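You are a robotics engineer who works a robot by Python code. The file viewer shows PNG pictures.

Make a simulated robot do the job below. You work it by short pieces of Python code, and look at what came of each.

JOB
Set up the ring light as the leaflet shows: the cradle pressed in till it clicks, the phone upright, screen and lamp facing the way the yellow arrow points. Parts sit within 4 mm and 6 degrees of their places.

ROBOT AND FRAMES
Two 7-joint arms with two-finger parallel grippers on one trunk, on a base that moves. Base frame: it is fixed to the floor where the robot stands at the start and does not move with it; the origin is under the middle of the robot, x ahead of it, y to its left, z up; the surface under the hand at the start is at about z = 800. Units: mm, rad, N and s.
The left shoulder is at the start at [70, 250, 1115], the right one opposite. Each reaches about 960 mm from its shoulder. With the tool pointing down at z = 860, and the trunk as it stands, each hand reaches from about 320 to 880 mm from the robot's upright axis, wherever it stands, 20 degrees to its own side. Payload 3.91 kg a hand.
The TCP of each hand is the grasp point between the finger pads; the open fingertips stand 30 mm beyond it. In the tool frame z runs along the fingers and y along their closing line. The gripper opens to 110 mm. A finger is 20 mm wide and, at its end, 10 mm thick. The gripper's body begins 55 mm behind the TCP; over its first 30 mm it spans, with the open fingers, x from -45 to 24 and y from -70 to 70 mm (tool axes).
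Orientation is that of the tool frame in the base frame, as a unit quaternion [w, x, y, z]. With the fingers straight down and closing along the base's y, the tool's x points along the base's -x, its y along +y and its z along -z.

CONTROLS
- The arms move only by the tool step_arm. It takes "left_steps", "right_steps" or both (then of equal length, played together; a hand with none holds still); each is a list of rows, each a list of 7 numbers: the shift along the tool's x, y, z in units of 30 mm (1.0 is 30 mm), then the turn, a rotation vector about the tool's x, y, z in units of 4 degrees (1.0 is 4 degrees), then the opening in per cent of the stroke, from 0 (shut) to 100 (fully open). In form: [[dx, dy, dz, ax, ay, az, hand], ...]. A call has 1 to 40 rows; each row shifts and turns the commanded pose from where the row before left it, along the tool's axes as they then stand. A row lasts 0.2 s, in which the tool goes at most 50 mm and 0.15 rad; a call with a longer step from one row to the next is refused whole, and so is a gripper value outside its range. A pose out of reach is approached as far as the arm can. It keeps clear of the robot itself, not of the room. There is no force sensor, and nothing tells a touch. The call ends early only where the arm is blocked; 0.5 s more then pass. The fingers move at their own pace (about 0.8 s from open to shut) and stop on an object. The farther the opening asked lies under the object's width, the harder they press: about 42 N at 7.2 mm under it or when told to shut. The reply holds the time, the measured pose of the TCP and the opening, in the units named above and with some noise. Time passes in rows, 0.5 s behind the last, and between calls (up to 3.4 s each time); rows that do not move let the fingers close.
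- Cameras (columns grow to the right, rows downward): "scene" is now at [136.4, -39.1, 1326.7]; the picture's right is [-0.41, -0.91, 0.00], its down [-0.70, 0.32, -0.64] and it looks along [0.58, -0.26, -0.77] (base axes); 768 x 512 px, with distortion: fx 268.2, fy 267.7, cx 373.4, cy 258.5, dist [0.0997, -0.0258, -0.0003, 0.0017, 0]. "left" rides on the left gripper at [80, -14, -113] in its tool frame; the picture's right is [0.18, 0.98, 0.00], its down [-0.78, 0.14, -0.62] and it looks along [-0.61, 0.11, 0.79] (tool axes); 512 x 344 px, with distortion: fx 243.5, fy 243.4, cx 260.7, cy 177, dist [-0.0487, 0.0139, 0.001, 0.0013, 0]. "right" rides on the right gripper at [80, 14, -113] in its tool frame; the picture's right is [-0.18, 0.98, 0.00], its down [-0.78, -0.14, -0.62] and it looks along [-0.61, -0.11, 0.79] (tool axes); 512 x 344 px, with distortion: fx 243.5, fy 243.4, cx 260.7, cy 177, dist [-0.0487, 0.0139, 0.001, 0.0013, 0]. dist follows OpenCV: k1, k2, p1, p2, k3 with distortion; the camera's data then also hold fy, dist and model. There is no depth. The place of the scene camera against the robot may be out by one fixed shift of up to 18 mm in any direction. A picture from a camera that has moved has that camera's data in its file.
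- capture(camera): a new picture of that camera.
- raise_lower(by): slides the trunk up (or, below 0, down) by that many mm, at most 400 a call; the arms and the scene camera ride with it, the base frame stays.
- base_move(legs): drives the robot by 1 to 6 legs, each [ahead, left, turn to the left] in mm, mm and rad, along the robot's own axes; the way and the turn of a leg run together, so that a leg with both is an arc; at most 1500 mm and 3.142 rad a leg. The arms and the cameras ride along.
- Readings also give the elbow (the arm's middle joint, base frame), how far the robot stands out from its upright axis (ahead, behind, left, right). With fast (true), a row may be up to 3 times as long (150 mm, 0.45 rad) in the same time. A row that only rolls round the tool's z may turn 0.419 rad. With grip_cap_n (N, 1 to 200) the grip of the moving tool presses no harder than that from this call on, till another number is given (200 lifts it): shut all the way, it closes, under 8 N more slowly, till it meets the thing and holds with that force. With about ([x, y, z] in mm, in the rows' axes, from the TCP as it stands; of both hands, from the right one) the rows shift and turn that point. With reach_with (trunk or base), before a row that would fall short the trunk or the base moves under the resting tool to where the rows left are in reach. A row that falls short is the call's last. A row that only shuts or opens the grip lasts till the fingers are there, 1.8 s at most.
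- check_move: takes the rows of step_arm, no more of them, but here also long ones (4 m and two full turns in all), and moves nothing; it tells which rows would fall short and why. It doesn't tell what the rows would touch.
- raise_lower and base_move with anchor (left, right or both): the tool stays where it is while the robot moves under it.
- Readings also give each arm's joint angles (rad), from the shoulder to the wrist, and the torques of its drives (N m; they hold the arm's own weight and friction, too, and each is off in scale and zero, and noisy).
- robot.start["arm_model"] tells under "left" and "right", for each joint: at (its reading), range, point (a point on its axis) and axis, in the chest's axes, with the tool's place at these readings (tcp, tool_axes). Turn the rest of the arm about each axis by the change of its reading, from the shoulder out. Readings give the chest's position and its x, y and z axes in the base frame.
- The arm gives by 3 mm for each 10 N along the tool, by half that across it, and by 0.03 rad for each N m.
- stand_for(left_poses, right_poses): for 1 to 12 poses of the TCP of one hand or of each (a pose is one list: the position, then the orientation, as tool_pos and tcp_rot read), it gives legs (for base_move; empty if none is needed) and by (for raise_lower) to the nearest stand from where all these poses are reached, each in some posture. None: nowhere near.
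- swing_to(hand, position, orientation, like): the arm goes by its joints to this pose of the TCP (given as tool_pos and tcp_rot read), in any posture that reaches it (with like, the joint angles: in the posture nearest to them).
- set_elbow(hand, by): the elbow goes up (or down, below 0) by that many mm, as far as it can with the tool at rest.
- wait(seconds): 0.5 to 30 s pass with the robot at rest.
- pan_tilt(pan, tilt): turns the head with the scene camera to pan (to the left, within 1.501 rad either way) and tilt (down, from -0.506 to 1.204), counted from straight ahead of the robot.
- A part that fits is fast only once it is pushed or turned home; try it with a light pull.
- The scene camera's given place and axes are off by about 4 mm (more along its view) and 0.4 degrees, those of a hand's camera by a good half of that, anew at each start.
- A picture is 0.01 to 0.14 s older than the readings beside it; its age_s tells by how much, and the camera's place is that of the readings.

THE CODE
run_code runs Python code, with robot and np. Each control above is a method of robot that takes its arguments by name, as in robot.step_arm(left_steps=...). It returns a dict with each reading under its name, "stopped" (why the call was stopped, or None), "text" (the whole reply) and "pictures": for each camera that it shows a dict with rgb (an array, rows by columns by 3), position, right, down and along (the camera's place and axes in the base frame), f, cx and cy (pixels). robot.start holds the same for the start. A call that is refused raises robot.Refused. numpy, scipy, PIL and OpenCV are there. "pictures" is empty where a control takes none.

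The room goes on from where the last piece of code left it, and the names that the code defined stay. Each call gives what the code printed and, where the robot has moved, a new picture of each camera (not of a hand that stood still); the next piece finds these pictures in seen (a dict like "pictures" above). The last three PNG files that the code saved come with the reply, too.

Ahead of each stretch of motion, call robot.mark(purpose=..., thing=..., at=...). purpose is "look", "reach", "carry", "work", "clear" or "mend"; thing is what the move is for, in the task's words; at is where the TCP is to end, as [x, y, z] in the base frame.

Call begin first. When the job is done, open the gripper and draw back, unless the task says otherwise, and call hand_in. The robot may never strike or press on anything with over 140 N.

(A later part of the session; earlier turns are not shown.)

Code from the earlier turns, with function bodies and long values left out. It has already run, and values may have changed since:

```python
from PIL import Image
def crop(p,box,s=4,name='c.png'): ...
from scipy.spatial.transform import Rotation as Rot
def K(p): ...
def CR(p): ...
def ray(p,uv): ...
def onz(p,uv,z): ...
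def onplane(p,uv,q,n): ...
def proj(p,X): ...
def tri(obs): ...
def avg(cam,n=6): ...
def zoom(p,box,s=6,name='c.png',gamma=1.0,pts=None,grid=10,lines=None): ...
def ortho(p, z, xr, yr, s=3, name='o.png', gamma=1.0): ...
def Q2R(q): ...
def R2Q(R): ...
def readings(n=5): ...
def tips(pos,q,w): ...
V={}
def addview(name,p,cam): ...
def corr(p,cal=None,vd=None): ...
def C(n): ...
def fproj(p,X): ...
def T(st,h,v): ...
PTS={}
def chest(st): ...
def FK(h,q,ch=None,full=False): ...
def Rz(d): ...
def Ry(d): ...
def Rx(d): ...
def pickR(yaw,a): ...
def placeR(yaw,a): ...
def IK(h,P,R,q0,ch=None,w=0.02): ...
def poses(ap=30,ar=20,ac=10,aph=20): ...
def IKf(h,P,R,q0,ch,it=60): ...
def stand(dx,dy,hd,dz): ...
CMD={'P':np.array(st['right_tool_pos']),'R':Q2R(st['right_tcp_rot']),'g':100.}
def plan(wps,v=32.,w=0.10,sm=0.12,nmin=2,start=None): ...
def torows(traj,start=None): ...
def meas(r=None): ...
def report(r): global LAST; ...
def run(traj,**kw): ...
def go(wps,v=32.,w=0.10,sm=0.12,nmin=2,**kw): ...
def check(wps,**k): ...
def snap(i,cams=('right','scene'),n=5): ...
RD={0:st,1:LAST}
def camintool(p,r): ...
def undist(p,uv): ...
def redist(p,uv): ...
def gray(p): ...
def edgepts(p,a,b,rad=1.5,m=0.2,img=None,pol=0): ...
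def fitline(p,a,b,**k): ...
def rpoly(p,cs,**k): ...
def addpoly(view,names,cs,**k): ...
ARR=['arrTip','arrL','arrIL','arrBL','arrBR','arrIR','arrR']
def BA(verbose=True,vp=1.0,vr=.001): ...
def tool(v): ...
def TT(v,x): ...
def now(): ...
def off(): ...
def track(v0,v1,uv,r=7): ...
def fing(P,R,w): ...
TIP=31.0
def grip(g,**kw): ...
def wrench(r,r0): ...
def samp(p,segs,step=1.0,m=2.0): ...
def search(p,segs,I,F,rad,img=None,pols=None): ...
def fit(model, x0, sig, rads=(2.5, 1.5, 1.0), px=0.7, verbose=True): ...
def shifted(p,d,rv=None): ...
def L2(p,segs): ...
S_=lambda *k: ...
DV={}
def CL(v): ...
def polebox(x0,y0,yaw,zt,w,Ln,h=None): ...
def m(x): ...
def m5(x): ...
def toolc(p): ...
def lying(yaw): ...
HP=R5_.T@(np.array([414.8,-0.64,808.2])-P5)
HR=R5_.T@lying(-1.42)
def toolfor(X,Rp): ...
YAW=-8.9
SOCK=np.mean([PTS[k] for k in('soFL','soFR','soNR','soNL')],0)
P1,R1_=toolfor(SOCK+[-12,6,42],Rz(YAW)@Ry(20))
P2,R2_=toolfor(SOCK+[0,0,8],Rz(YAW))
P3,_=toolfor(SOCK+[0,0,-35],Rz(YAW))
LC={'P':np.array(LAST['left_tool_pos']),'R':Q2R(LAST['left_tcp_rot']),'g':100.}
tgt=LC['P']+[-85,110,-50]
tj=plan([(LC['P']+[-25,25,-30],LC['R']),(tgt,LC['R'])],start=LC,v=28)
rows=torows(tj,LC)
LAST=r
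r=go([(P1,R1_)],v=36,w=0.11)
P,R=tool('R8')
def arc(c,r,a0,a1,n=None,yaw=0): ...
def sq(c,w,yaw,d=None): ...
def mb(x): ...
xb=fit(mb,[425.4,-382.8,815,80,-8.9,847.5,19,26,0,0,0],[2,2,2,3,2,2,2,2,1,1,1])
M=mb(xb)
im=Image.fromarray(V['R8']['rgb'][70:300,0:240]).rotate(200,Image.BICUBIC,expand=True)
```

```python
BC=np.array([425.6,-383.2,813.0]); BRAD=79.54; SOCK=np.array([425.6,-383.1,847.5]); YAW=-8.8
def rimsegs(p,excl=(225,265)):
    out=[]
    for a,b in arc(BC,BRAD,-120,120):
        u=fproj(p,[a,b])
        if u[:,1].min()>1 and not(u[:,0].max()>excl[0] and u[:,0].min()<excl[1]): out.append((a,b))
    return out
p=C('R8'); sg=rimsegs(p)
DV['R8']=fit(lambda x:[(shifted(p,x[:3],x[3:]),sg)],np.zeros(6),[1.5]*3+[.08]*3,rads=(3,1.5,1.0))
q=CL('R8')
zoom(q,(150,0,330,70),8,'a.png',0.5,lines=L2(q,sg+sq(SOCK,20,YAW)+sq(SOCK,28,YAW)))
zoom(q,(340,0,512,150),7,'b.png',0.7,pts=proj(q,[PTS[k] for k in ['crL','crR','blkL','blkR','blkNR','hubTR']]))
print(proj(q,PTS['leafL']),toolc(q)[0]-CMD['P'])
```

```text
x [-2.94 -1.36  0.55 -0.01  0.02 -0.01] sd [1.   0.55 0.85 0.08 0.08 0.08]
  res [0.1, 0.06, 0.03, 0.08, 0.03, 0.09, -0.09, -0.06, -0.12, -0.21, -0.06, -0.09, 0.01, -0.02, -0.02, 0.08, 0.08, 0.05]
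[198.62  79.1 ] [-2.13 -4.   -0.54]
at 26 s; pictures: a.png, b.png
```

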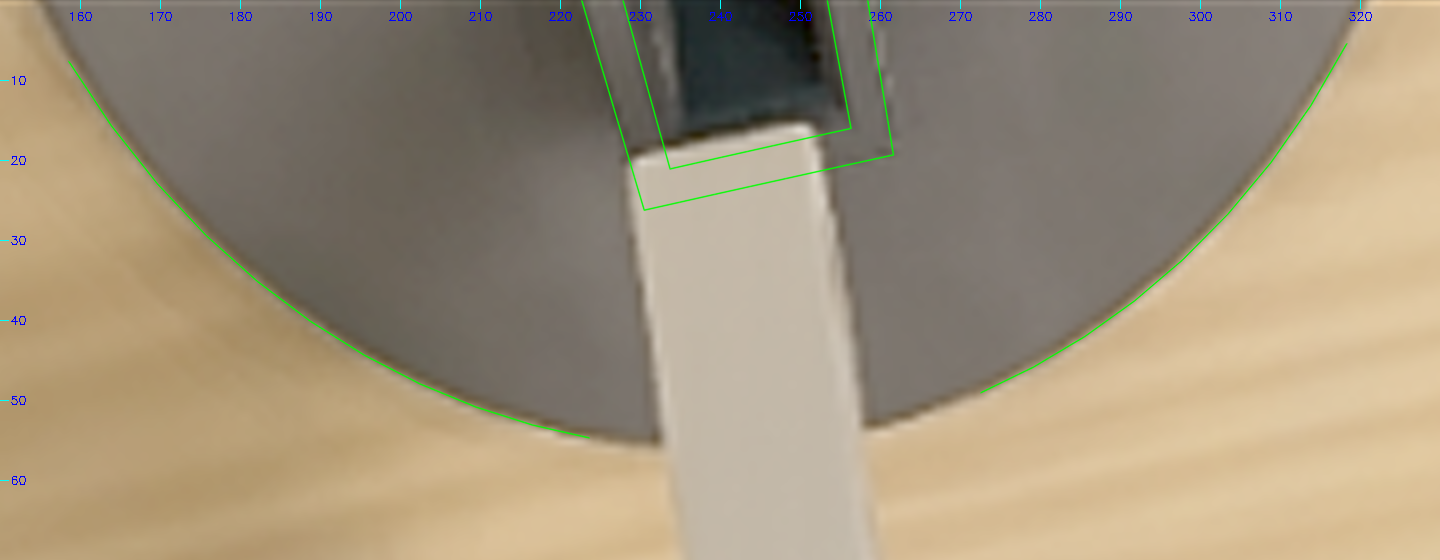

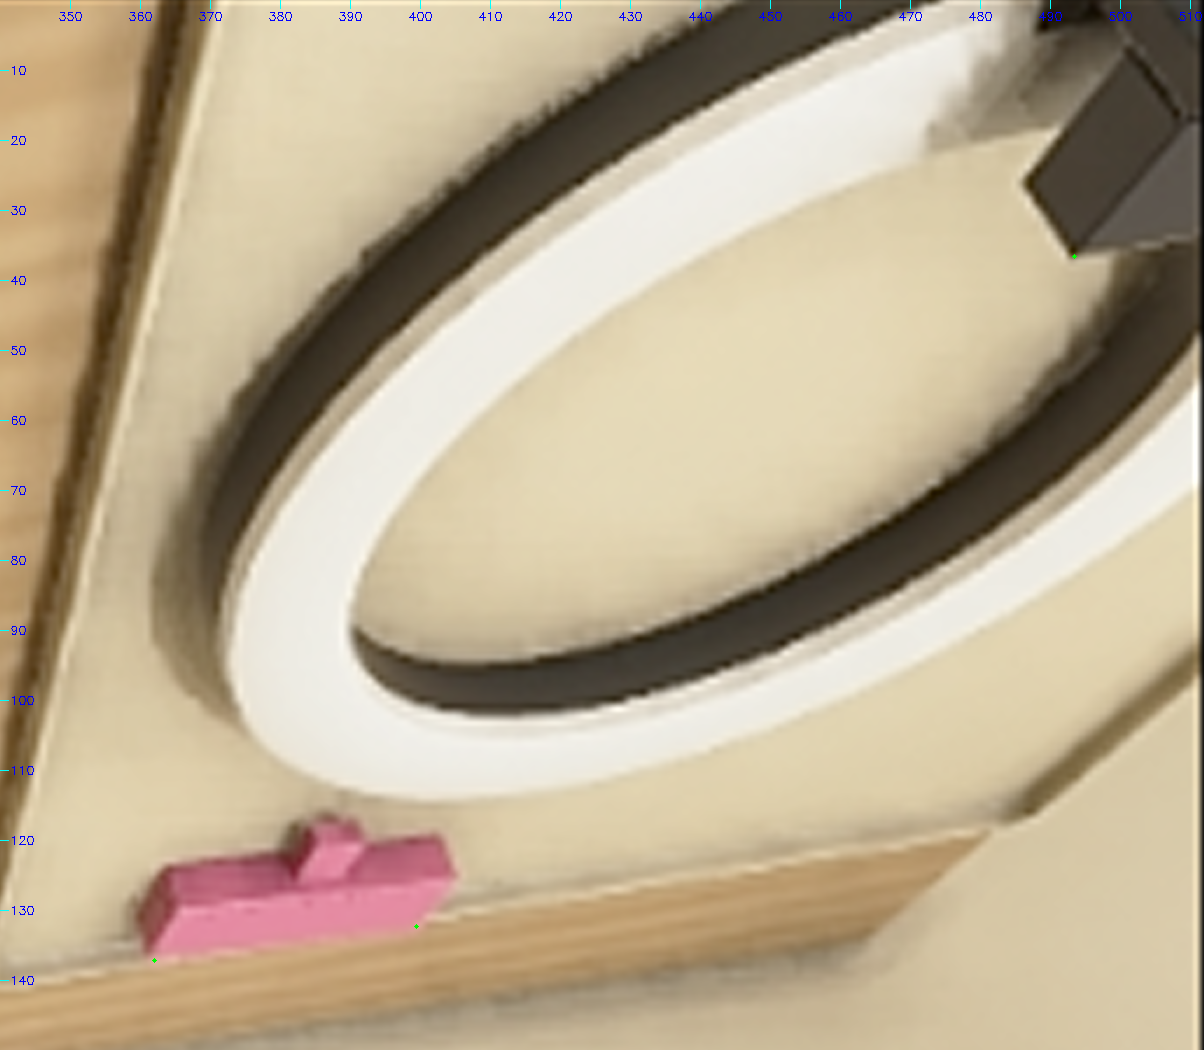

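```python
def offs(q):
    P,R=toolc(q); return P-CMD['P'],R@CMD['R'].T
o,dR=offs(q)
P2,R2_=toolfor(SOCK+[0,0,7],Rz(YAW))
r=go([(P2-o,dR.T@R2_)],v=16,w=0.07)
snap(9); RD[9]=LAST
p=shifted(C('R9'),DV['R8'][:3]); sg=rimsegs(p)
d=fit(lambda x:[(shifted(p,x[:3],x[3:]),sg)],np.zeros(6),[1.5]*3+[.08]*3,rads=(3,1.5,1.0)); DV['R9']=d+np.r_[DV['R8'][:3],0,0,0]
q=CL('R9')
def part(q):
    P,R=toolc(q); return P+R@HP,R@HR
X,Rp=part(q); print('end',X,X-SOCK,np.degrees(Rot.from_matrix(Rz(-YAW)@Rp).as_rotvec()))
def boxsegs(X,Rp,w,z0,z1,d=None):
    d=d or w
    c=lambda a,b,z: X+Rp@[a*d/2,b*w/2,z]; cs=[(-1,-1),(-1,1),(1,1),(1,-1)]
    return [(c(*k,z0),c(*k,z1)) for k in cs]+[(c(*cs[i],z),c(*cs[i-1],z)) for i in range(4) for z in(z0,z1)]
zoom(q,(150,0,330,70),8,'a.png',0.5,lines=L2(q,sg+sq(SOCK,20,YAW)+sq(SOCK,28,YAW)))
print(proj(q,PTS['leafL']))
zoom(q,(0,0,512,220),3,'c.png',0.8,grid=20,pts=proj(q,[PTS[k] for k in ['crL','crR','leafL','leafArr']]))
zoom(V['S9'],(410,265,480,340),14,'b.png',0.6,grid=5)
```

```text
t 28.6 stopped None P [ 403.3 -376.   958.1] err [ 1.09 -1.26  0.48] roterr [ 0.11 -0.12  0.07] w 15.0
 q [0.871, 1.44, -1.794, 2.396, -0.251, -1.089, 1.841] tau [8.38, 10.72, 5.52, 5.48, -0.86, -0.34, -0.03] elbow [122.5, -647.3, 1270.8] chest [4.9, -1.3, 1318.4]
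x [-3.02  0.66 -1.54  0.02  0.03  0.  ] sd [1.54 0.66 0.88 0.08 0.09 0.08]
  res [0.06, 0.1, 0.06, -0.04, -0.01, -0.04, -0.11, -0.01, -0.11, -0.22, 0.01, 0.05, -0.02, -0.02, 0.08, 0.06]
end [ 423.13 -380.32  854.59] [-2.47  2.78  7.09] [0.18 0.1  0.41]
[184.03  57.19]
at 29 s; pictures: scene, right, a.png, c.png, b.png
```

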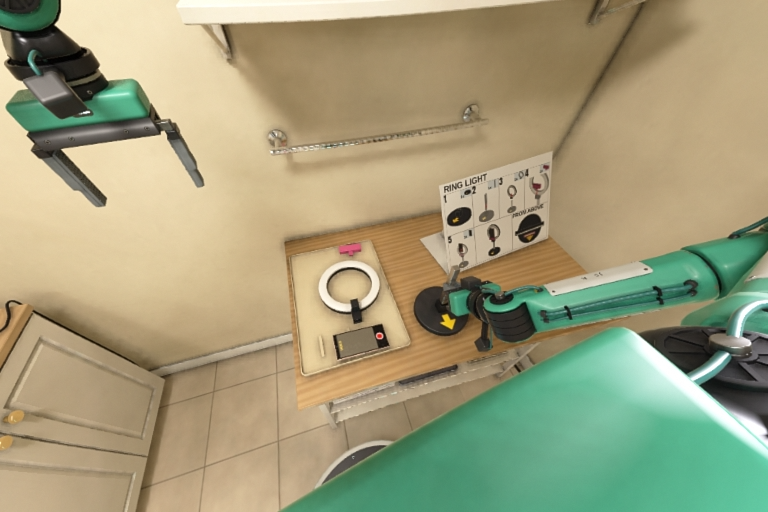

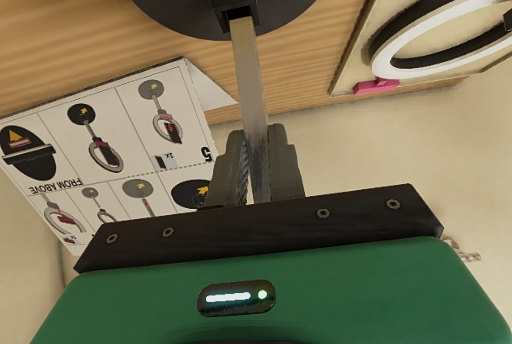

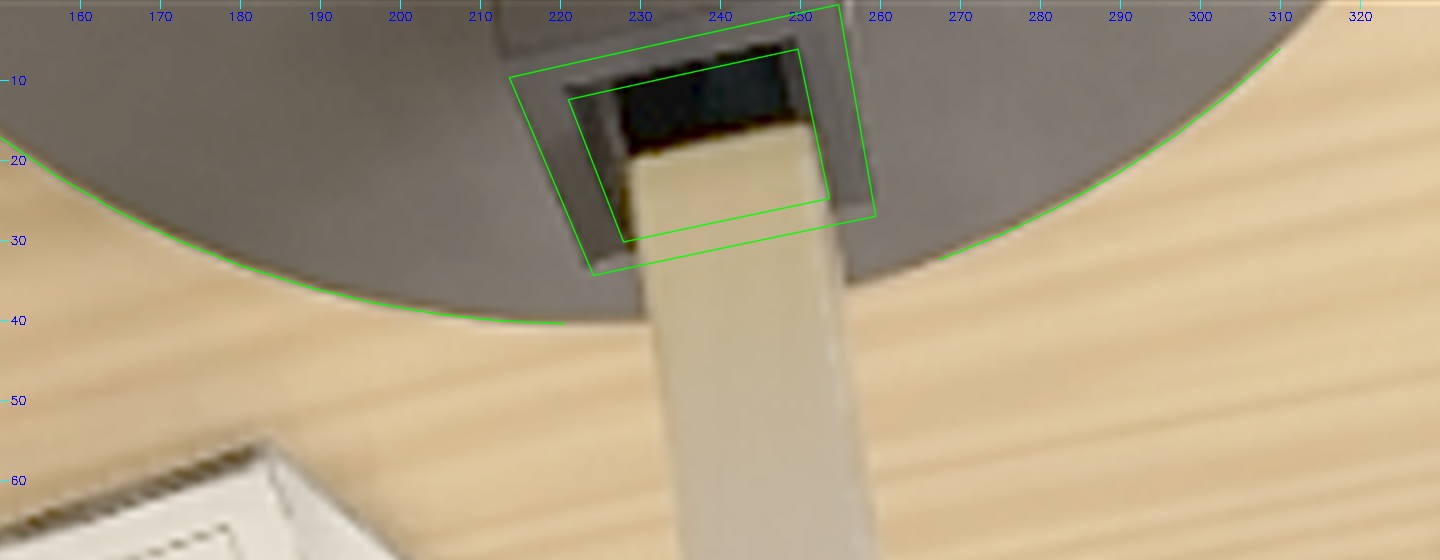

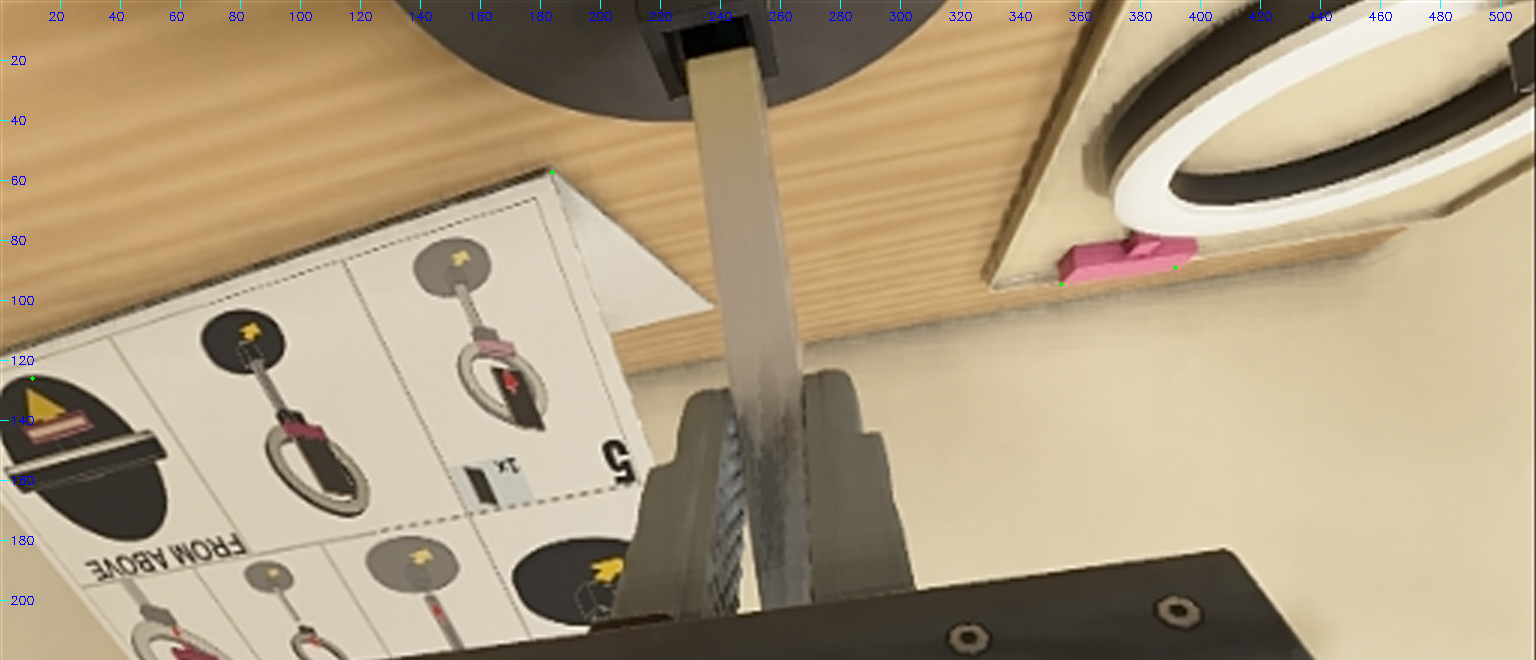

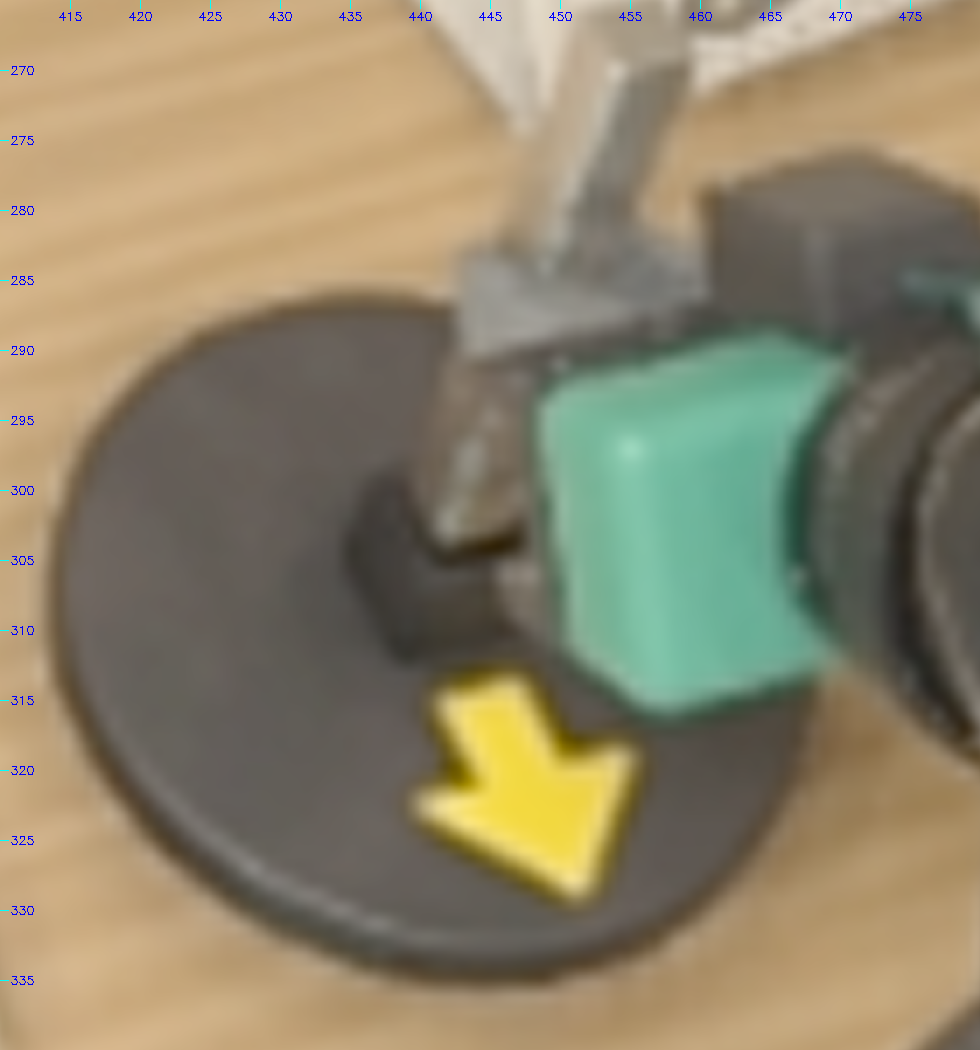

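```python
p=CL('R9'); sg=rimsegs(p)
def m9(x):
    c=SOCK+[0,0,x[6]]; si=sq(c,x[7],YAW); so=sq(c,x[8],YAW)
    return [(shifted(p,x[:3],x[3:6]),sg+[si[0],si[3],(si[1][0],(si[1][0]+si[1][1])/2),so[3]])]
d=fit(m9,[1.5,0,0.8,0,0,0,0,20,28],[2.5]*3+[.08]*3+[.5,.5,.7],rads=(1.5,1.0,1.0),px=0.4)
q=m9(d)[0][0]; X,Rp=part(q); print('end',X,Rz(-YAW)@(X-SOCK),np.degrees(Rot.from_matrix(Rz(-YAW)@Rp).as_rotvec()))
zoom(q,(200,0,280,50),16,'a.png',0.5,lines=L2(*m9(d)[0]),grid=5)
# scene check
s=C('S9'); ssg=arc(BC,BRAD,-5,70)+S_(*ARR,ARR[0])
ds=fit(lambda x:[(shifted(s,x[:3]),ssg)],np.zeros(3),[2]*3,rads=(1.5,1.0)); s=shifted(s,ds)
zoom(s,(425,258,475,320),18,'b.png',0.7,grid=5,lines=L2(s,ssg+boxsegs(X,Rp,16,0,160)))
print(proj(q,PTS['leafL']))
```

```text
x [ 0.17  0.06  0.23 -0.    0.06  0.   -0.76 20.57 28.97] sd [0.89 0.34 0.45 0.05 0.1  0.08 0.27 0.17 0.23]
  res [-0.05, 0.08, 0.1, 0.06, 0.02, 0.0, -0.02, -0.12, 0.01, -0.07, -0.2, 0.03, 0.0, -0.04, -0.02, 0.05, 0.01, 0.01, 0.01, 0.03, 0.02]
end [ 423.19 -380.26  854.64] [-2.82  2.44  7.14] [0.17 0.16 0.41]
x [ 0.53 -1.58  0.16] sd [0.78 0.85 1.68]
  res [0.11, -0.04, 0.11, 0.11, 0.11, 0.11, -0.04, -0.04, 0.06, -0.39, -0.44, -0.74, 0.01, 0.22, 0.05, 0.14, 0.25, 0.09, 0.2]
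[183.98  57.25]
at 29 s; pictures: a.png, b.png
```

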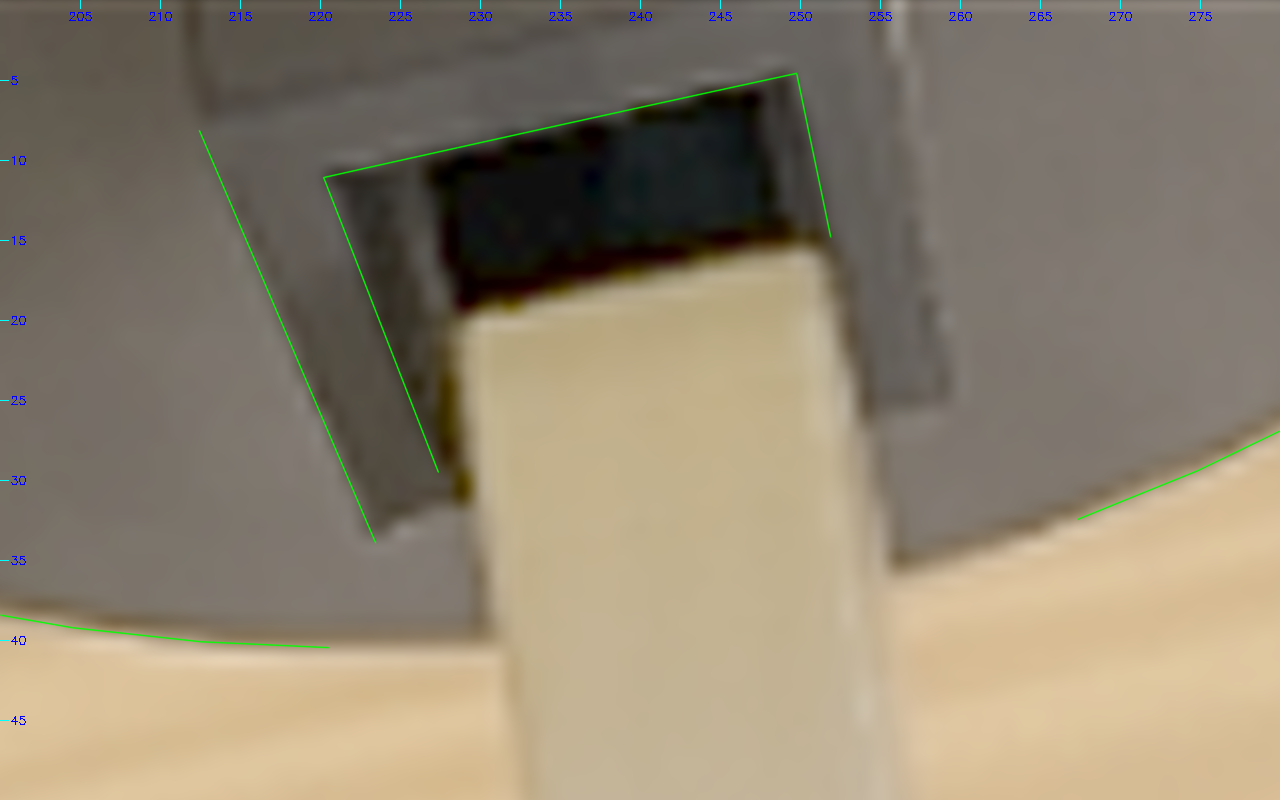

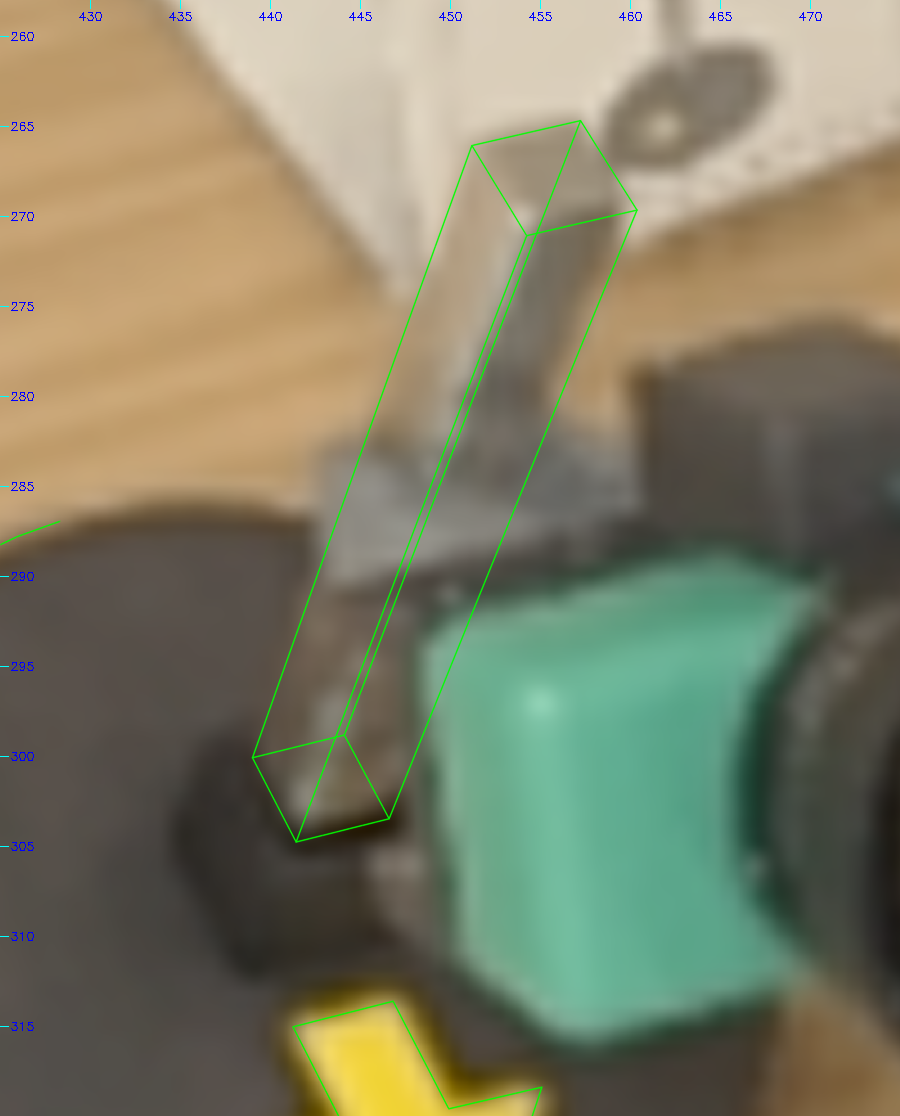

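```python
DV['R9'][:3]+=d[:3]
def rot_about(P,R,X,dRm): return X+dRm@(P-X),dRm@R
corrv=Rz(YAW)@np.array([2.1,-2.4,0])
Pn,Rn=rot_about(CMD['P'],CMD['R'],CMD['P']+CMD['R']@HP,Rz(YAW)@Rp.T)
robot.mark(purpose='carry',thing='pole',at=P3.tolist())
tj=[(Pn+corrv*0.8+[0,0,-1],Rn,0),(Pn+corrv+[0,0,-3],Rn,0),(Pn+corrv+[0,0,-7],Rn,0),(Pn+corrv+[0,0,-12],Rn,0),(Pn+corrv+[0,0,-16],Rn,0)]
r=run(tj); print(wrench(r,RD[9]))
snap(10); RD[10]=LAST
def locbase(v,d0):
    p=shifted(C(v),d0[:3]); sg=rimsegs(p,(218,268))
    def mm(x):
        c=SOCK+[0,0,-0.76]; si=sq(c,20.5,YAW); so=sq(c,29,YAW)
        return [(shifted(p,x[:3],x[3:6]),sg+[si[0],so[3]])]
    d=fit(mm,np.zeros(6),[1.5]*3+[.08]*3,rads=(2,1.2,1.0),px=0.4); DV[v]=d+np.r_[d0[:3],0,0,0]
    return mm(d)[0]
q,sg=locbase('R10',DV['R9']); X,Rp=part(q); print('end',X,Rz(-YAW)@(X-SOCK),np.degrees(Rot.from_matrix(Rz(-YAW)@Rp).as_rotvec()))
zoom(q,(140,0,340,75),7,'a.png',0.5,lines=L2(q,sg))
```

```text
t 30.0 stopped None P [ 403.7 -378.6  942.1] err [-0.02 -1.69  0.56] roterr [0.25 0.12 0.07] w 15.0
 q [0.901, 1.41, -1.859, 2.36, -0.283, -1.096, 1.883] tau [9.39, 11.13, 6.12, 5.23, -1.12, -0.34, -0.02] elbow [129.1, -640.8, 1262.2] chest [4.8, -1.3, 1318.5]
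[-1.28  1.64 -1.4  -0.24 -0.1  -0.29]
x [-2.15  0.84 -1.05  0.03 -0.49  0.  ] sd [0.33 0.29 0.36 0.05 0.07 0.08]
  res [-0.13, -0.17, -0.07, 0.12, 0.1, 0.1, 0.05, 0.06, 0.08, -0.02, 0.01, -0.04, 0.03, -0.02, 0.0, 0.03, 0.1, 0.02, 0.04, 0.03, -0.15, -0.03]
end [ 421.37 -382.05  838.75] [-4.34  0.39 -8.75] [ 0.12 -0.31 -0.27]
at 30 s; pictures: scene, right, a.png
```

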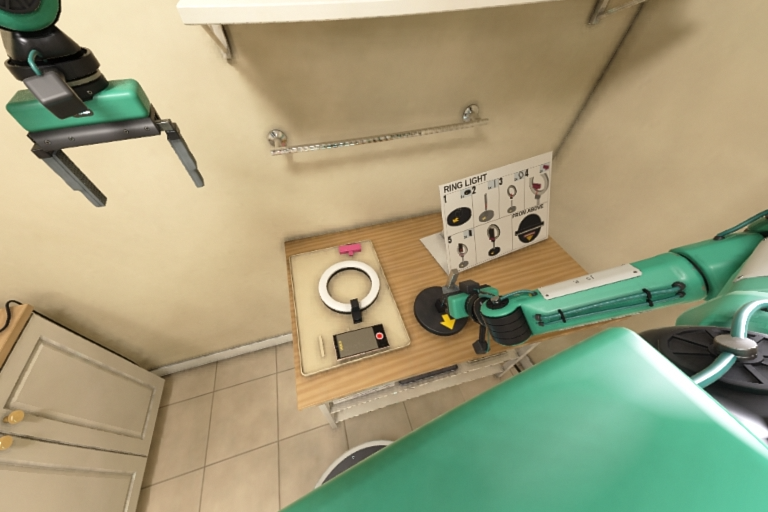

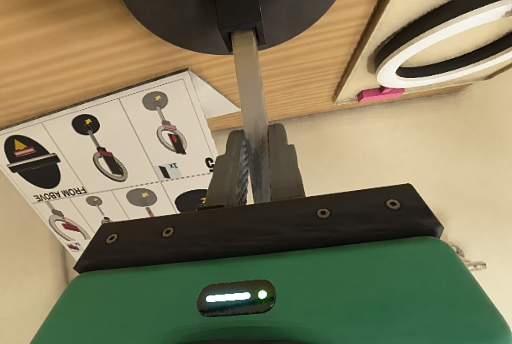

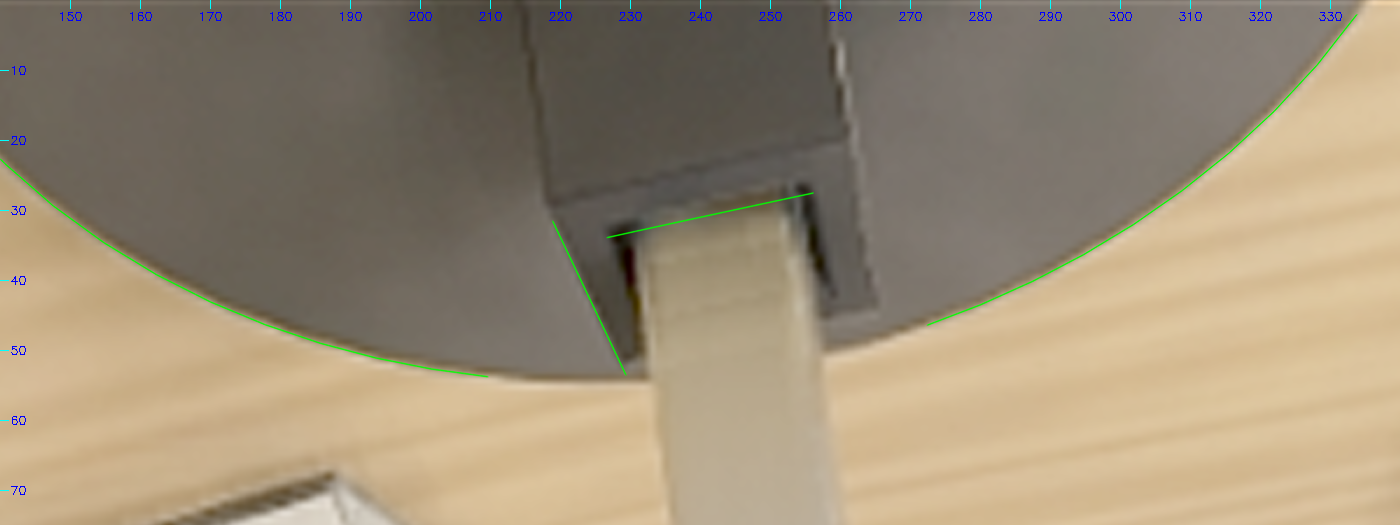

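```python
robot.mark(purpose='work',thing='pole',at=(CMD['P']+[0,0,-26]).tolist())
r=go([(CMD['P']+[0.5,0,-26],CMD['R'],0)],v=7); print(wrench(r,RD[9]))
snap(11); RD[11]=LAST
print(tool('R11')[0]-tool('R10')[0])
zoom(V['R11'],(140,0,360,130),6,'a.png',0.5)
```

```text
t 31.4 stopped None P [ 403.9 -377.3  919.3] err [-0.32 -0.39  3.76] roterr [-0.07  0.04 -0.07] w 15.0
 q [0.862, 1.368, -1.864, 2.307, -0.33, -1.101, 1.923] tau [7.57, 9.61, 3.8, 3.38, -0.24, 0.23, 0.05] elbow [139.7, -640.1, 1248.0] chest [2.5, -1.4, 1317.1]
[-3.74  0.47  7.88 -0.18 -0.14 -0.25]
[  0.24   0.92 -23.43]
at 31 s; pictures: scene, right, a.png
```

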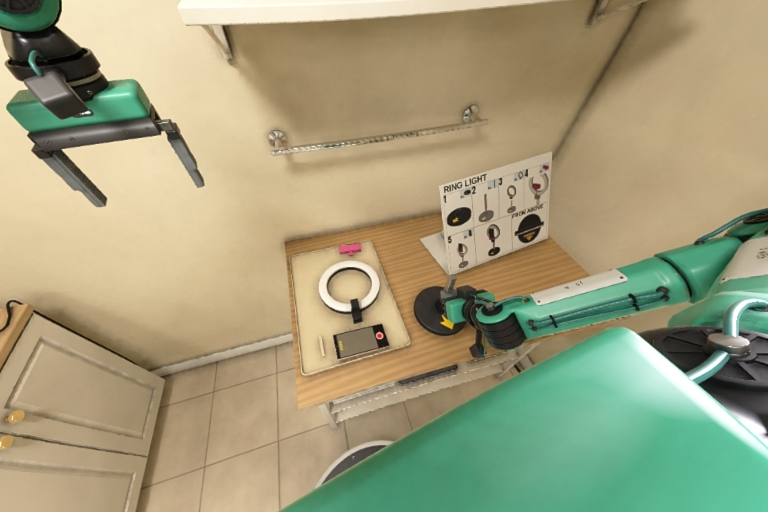

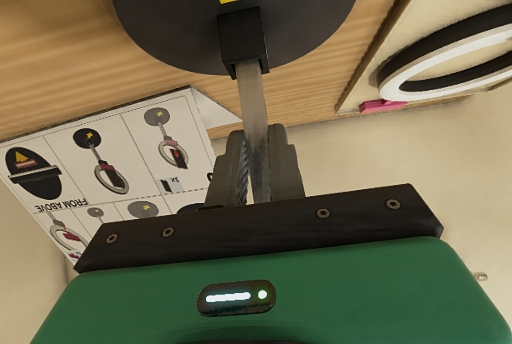

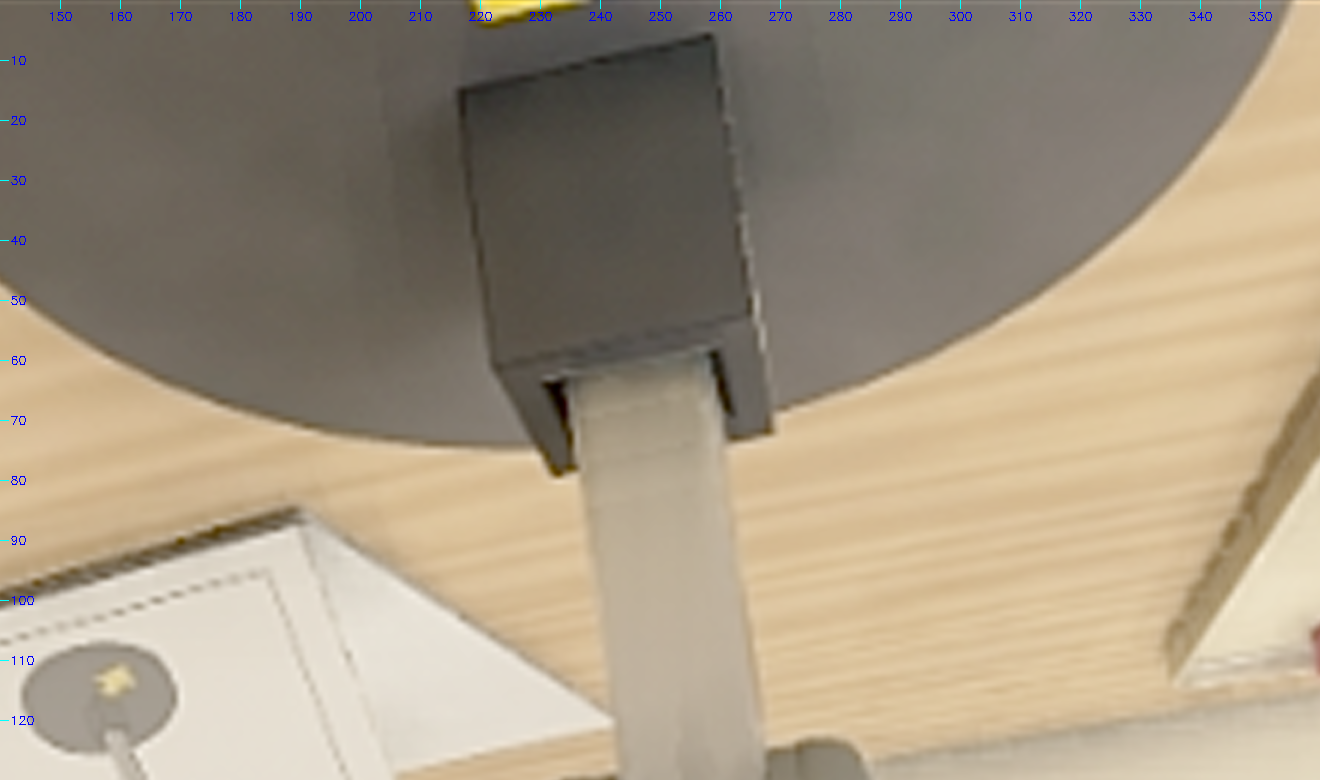

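```python
r=go([(CMD['P']+[0,0,-5],CMD['R'],0)],v=4); print(wrench(r,RD[9]))
snap(12); RD[12]=LAST
print(tool('R12')[0]-tool('R11')[0])
zoom(V['R12'],(140,0,360,130),6,'a.png',0.5)
```

```text
t 32.2 stopped None P [ 403.6 -377.2  918.9] err [-0.62 -0.29  8.36] roterr [-0.21 -0.46 -0.12] w 15.0
 q [0.855, 1.365, -1.862, 2.302, -0.344, -1.101, 1.93] tau [2.09, 7.59, -0.15, 0.01, 1.28, 1.2, 0.09] elbow [142.8, -636.8, 1248.5] chest [1.9, 0.9, 1319.4]
[-4.27 -0.39 25.91 -0.19  0.71 -0.23]
[ 0.28 -0.81  1.58]
at 32 s; pictures: scene, a.png
```

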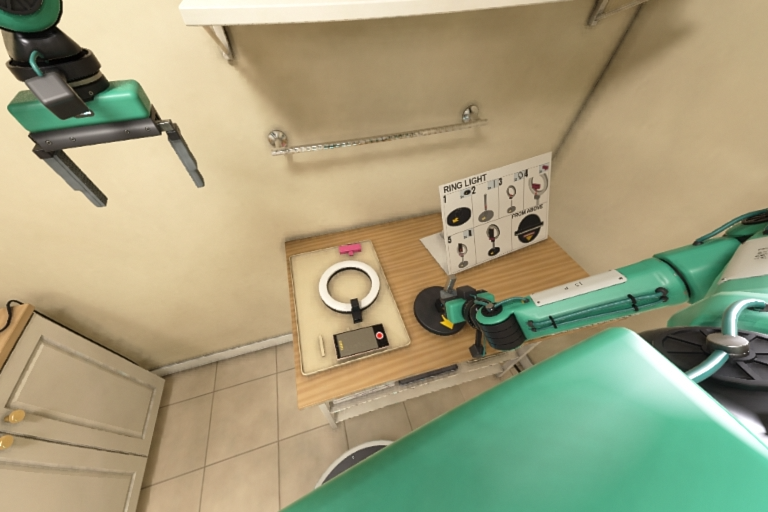

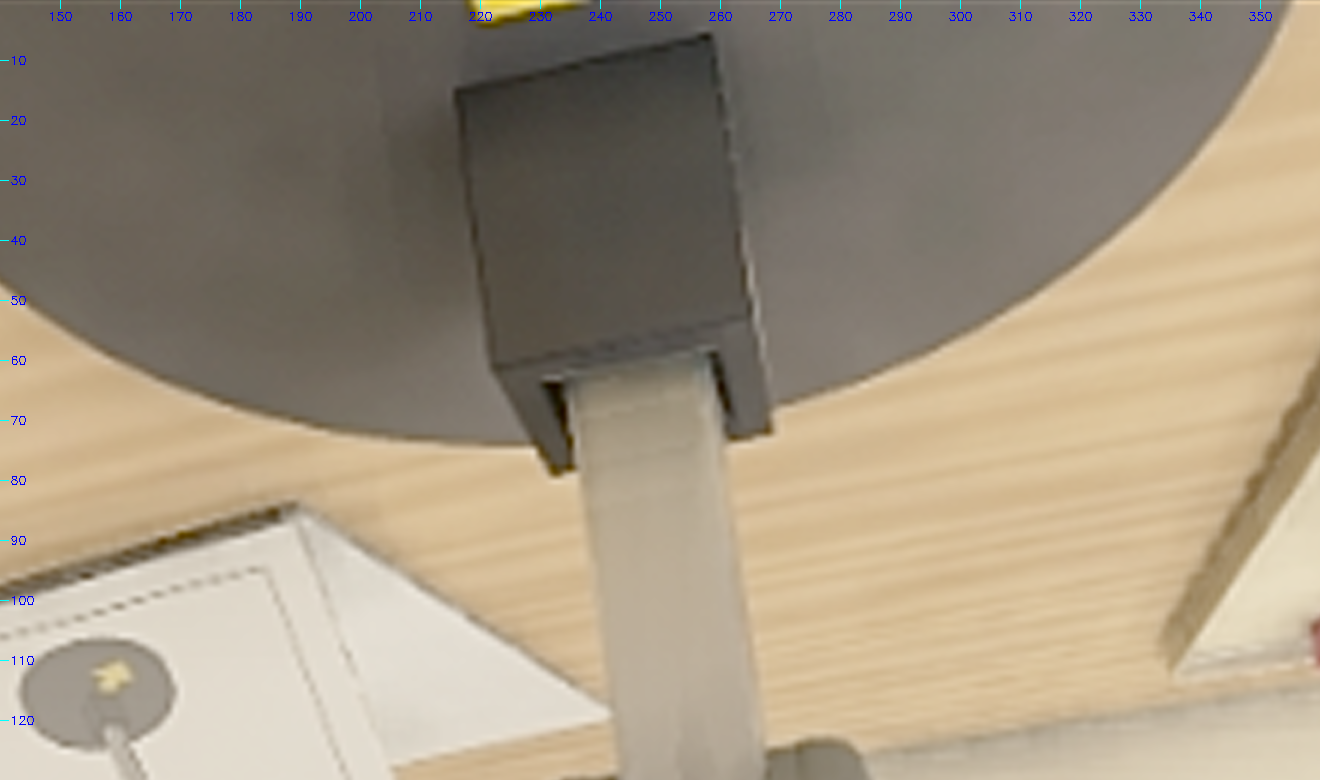

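```python
Pc=CMD['P']+[0,0,7]; Rc=CMD['R']; tip0=Pc+TIP*Rc[:,2]
def bytip(t,R): return np.array(t,float)-TIP*R[:,2]
Ra=placeR(YAW,50); Rb=placeR(YAW,72)
wps=[(bytip(tip0+Rz(YAW)@[-16,0,32],Ra),Ra,50),(bytip(tip0+Rz(YAW)@[-28,0,108],Rb),Rb,60)]
s0={'P':Pc,'R':Rc,'g':42}
tj=[(Pc,Rc,0),(Pc,Rc,42)]+plan(wps,v=24,w=0.09,start=s0)
print(robot.check_move(right_steps=torows(tj))['text'])
robot.mark(purpose='clear',thing='pole',at=wps[-1][0].tolist())
r=run(tj)
snap(13); RD[13]=LAST
zoom(V['R13'],(150,0,350,210),6,'a.png',0.6)
zoom(V['S13'],(410,255,480,340),13,'b.png',0.6,grid=5)
```

```text
every row is in reach
t 35.3 stopped None P [ 391.8 -376.6 1036.2] err [ 1.1  -1.67  0.89] roterr [ 0.21 -0.02  0.13] w 65.7
 q [1.208, 1.522, -1.576, 2.45, 0.969, -1.225, 1.199] tau [8.87, 9.44, 7.51, 2.23, -0.39, 0.14, -0.04] elbow [108.0, -651.1, 1304.8] chest [4.8, -4.8, 1317.0]
at 35 s; pictures: scene, right, left, a.png, b.png
```

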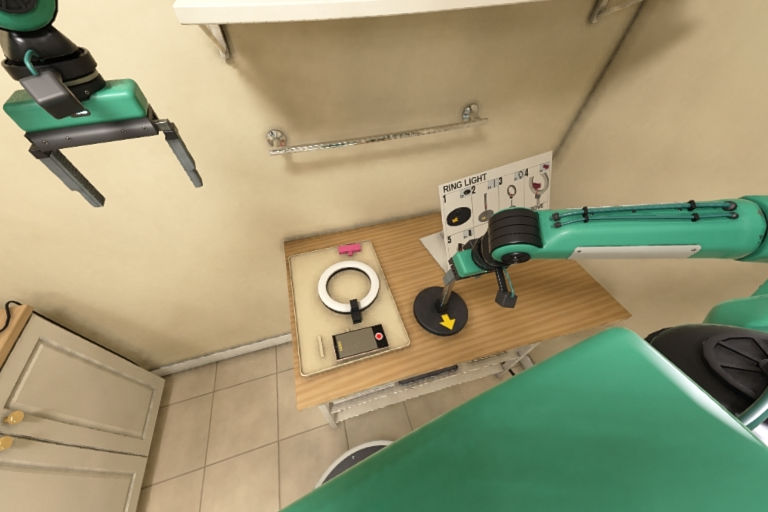

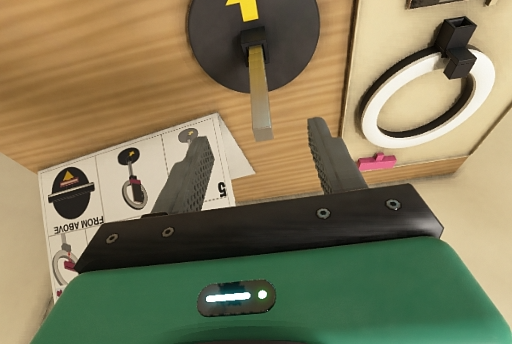

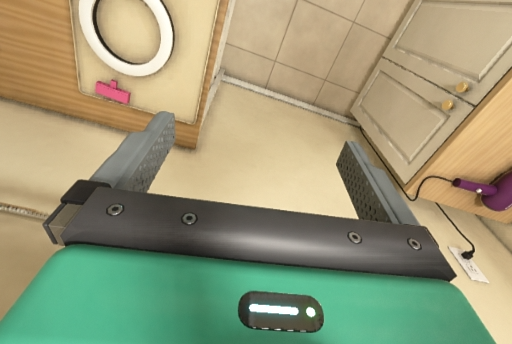

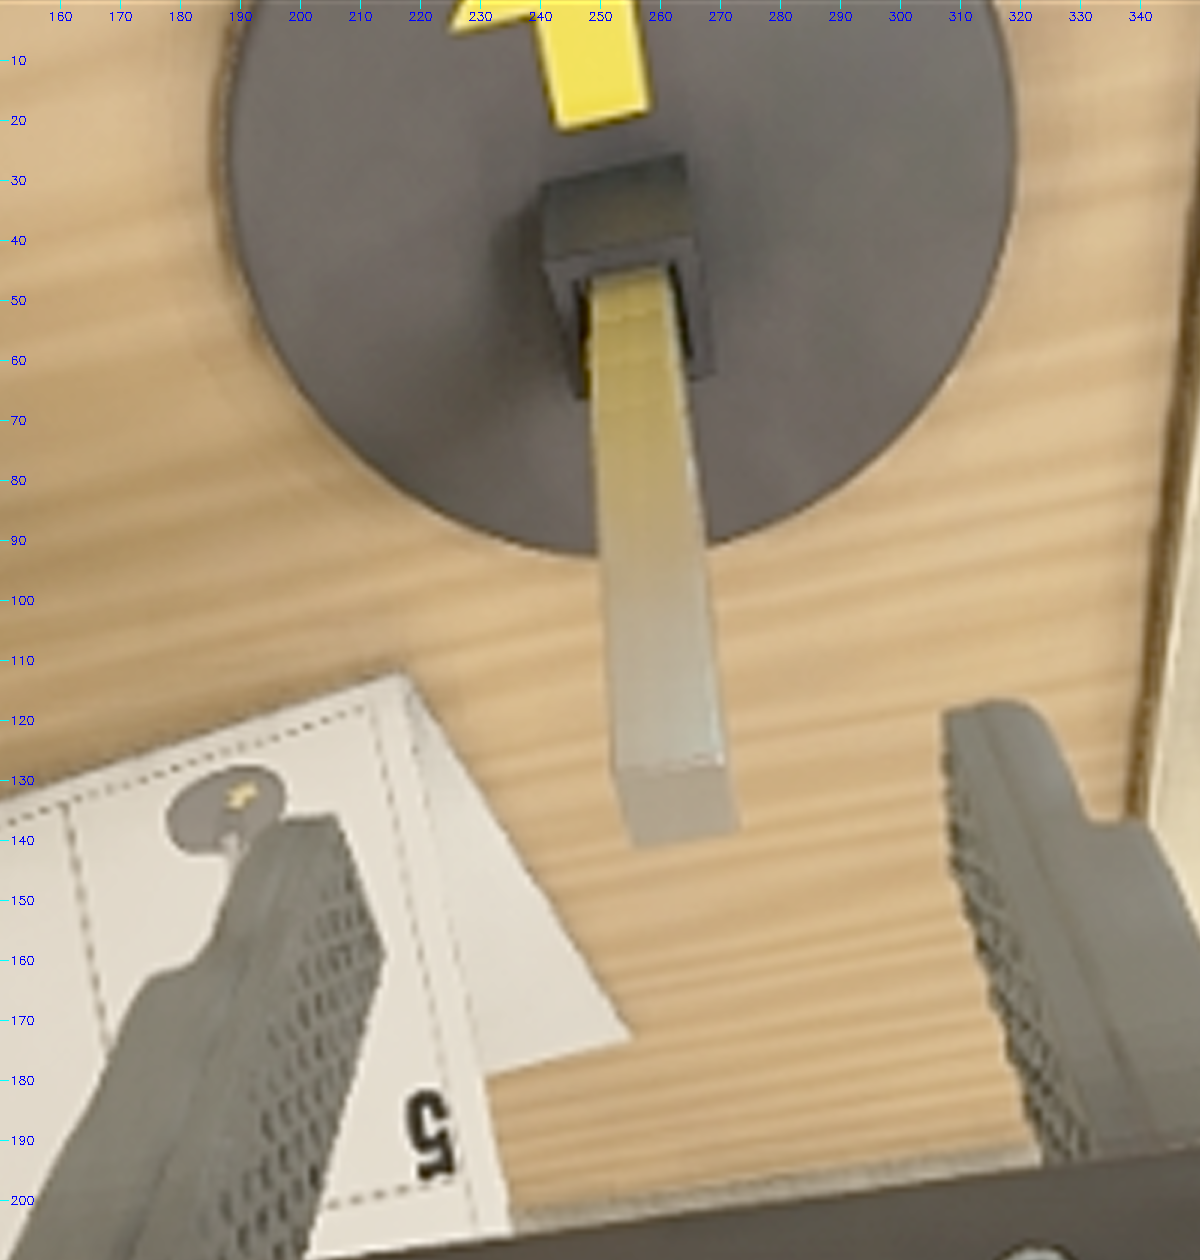

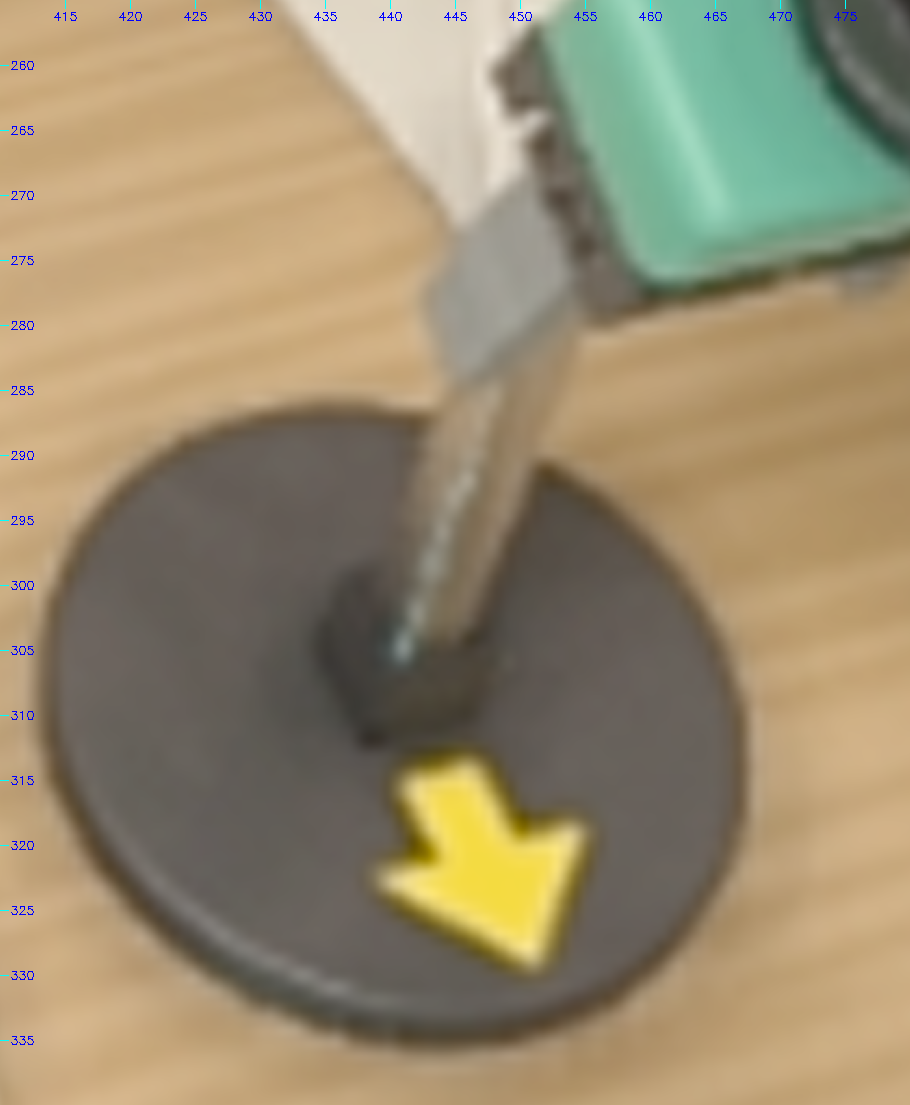

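```python
p=C('R13'); sg=rimsegs(p,(245,272))+S_('arrIL','arrBL','arrBR','arrIR')+S_('blkR','blkL')+S_('blkNL','blkL')
DV['R13']=fit(lambda x:[(shifted(p,x[:3],x[3:]),sg)],np.zeros(6),[3]*3+[.12]*3,rads=(4,2,1.0),px=0.5)
q=CL('R13')
for z in (974,975,976):
    W=onz(q,[(251.8,128.3),(270.7,125.5),(273.3,138),(255.2,141.2)],z); print(z,W.mean(0),Rz(-YAW)@(W.mean(0)-SOCK),np.linalg.norm(W-np.roll(W,1,0),axis=1),np.degrees(np.arctan2(*(W[0]-W[1]+W[3]-W[2])[[0,1]]*[1,-1]))*1)
zoom(q,(170,0,512,190),4,'a.png',0.6,lines=L2(q,sg),pts=proj(q,[PTS[k] for k in ['crL','crR','leafL','hubTR','hubTL','hubBR','hubBL','blkNR','blkNL']]))
zoom(q,(425,8,490,88),14,'b.png',0.4,grid=5)
zoom(q,(350,140,410,180),16,'c.png',0.9,grid=5)
```

```text
x [-1.51  0.63 -0.71 -0.12  0.02  0.02] sd [0.58 0.55 0.47 0.08 0.11 0.06]
  res [0.02, 0.06, -0.1, -0.02, 0.03, -0.02, 0.04, 0.09, 0.04, -0.01, 0.09, -0.11, -0.01, -0.15, -0.16, 0.1, 0.2, 0.1, 0.15, 0.2, 0.15, 0.3, 0.2, 0.3, 0.24, 0.18, -0.04, 0.06, 0.02, -0.01, -0.02, 0.12, -0.1, -0.01, 0.08]
974 [ 425.52 -382.54  974.  ] [ -0.17   0.54 126.5 ] [15.8  15.51 15.05 15.89] -8.558127759795456
975 [ 424.52 -382.28  975.  ] [ -1.19   0.64 127.5 ] [15.69 15.4  14.94 15.78] -8.558127759795601
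976 [ 423.52 -382.02  976.  ] [ -2.22   0.75 128.5 ] [15.58 15.29 14.84 15.67] -8.558127759795664
at 35 s; pictures: a.png, b.png, c.png
```

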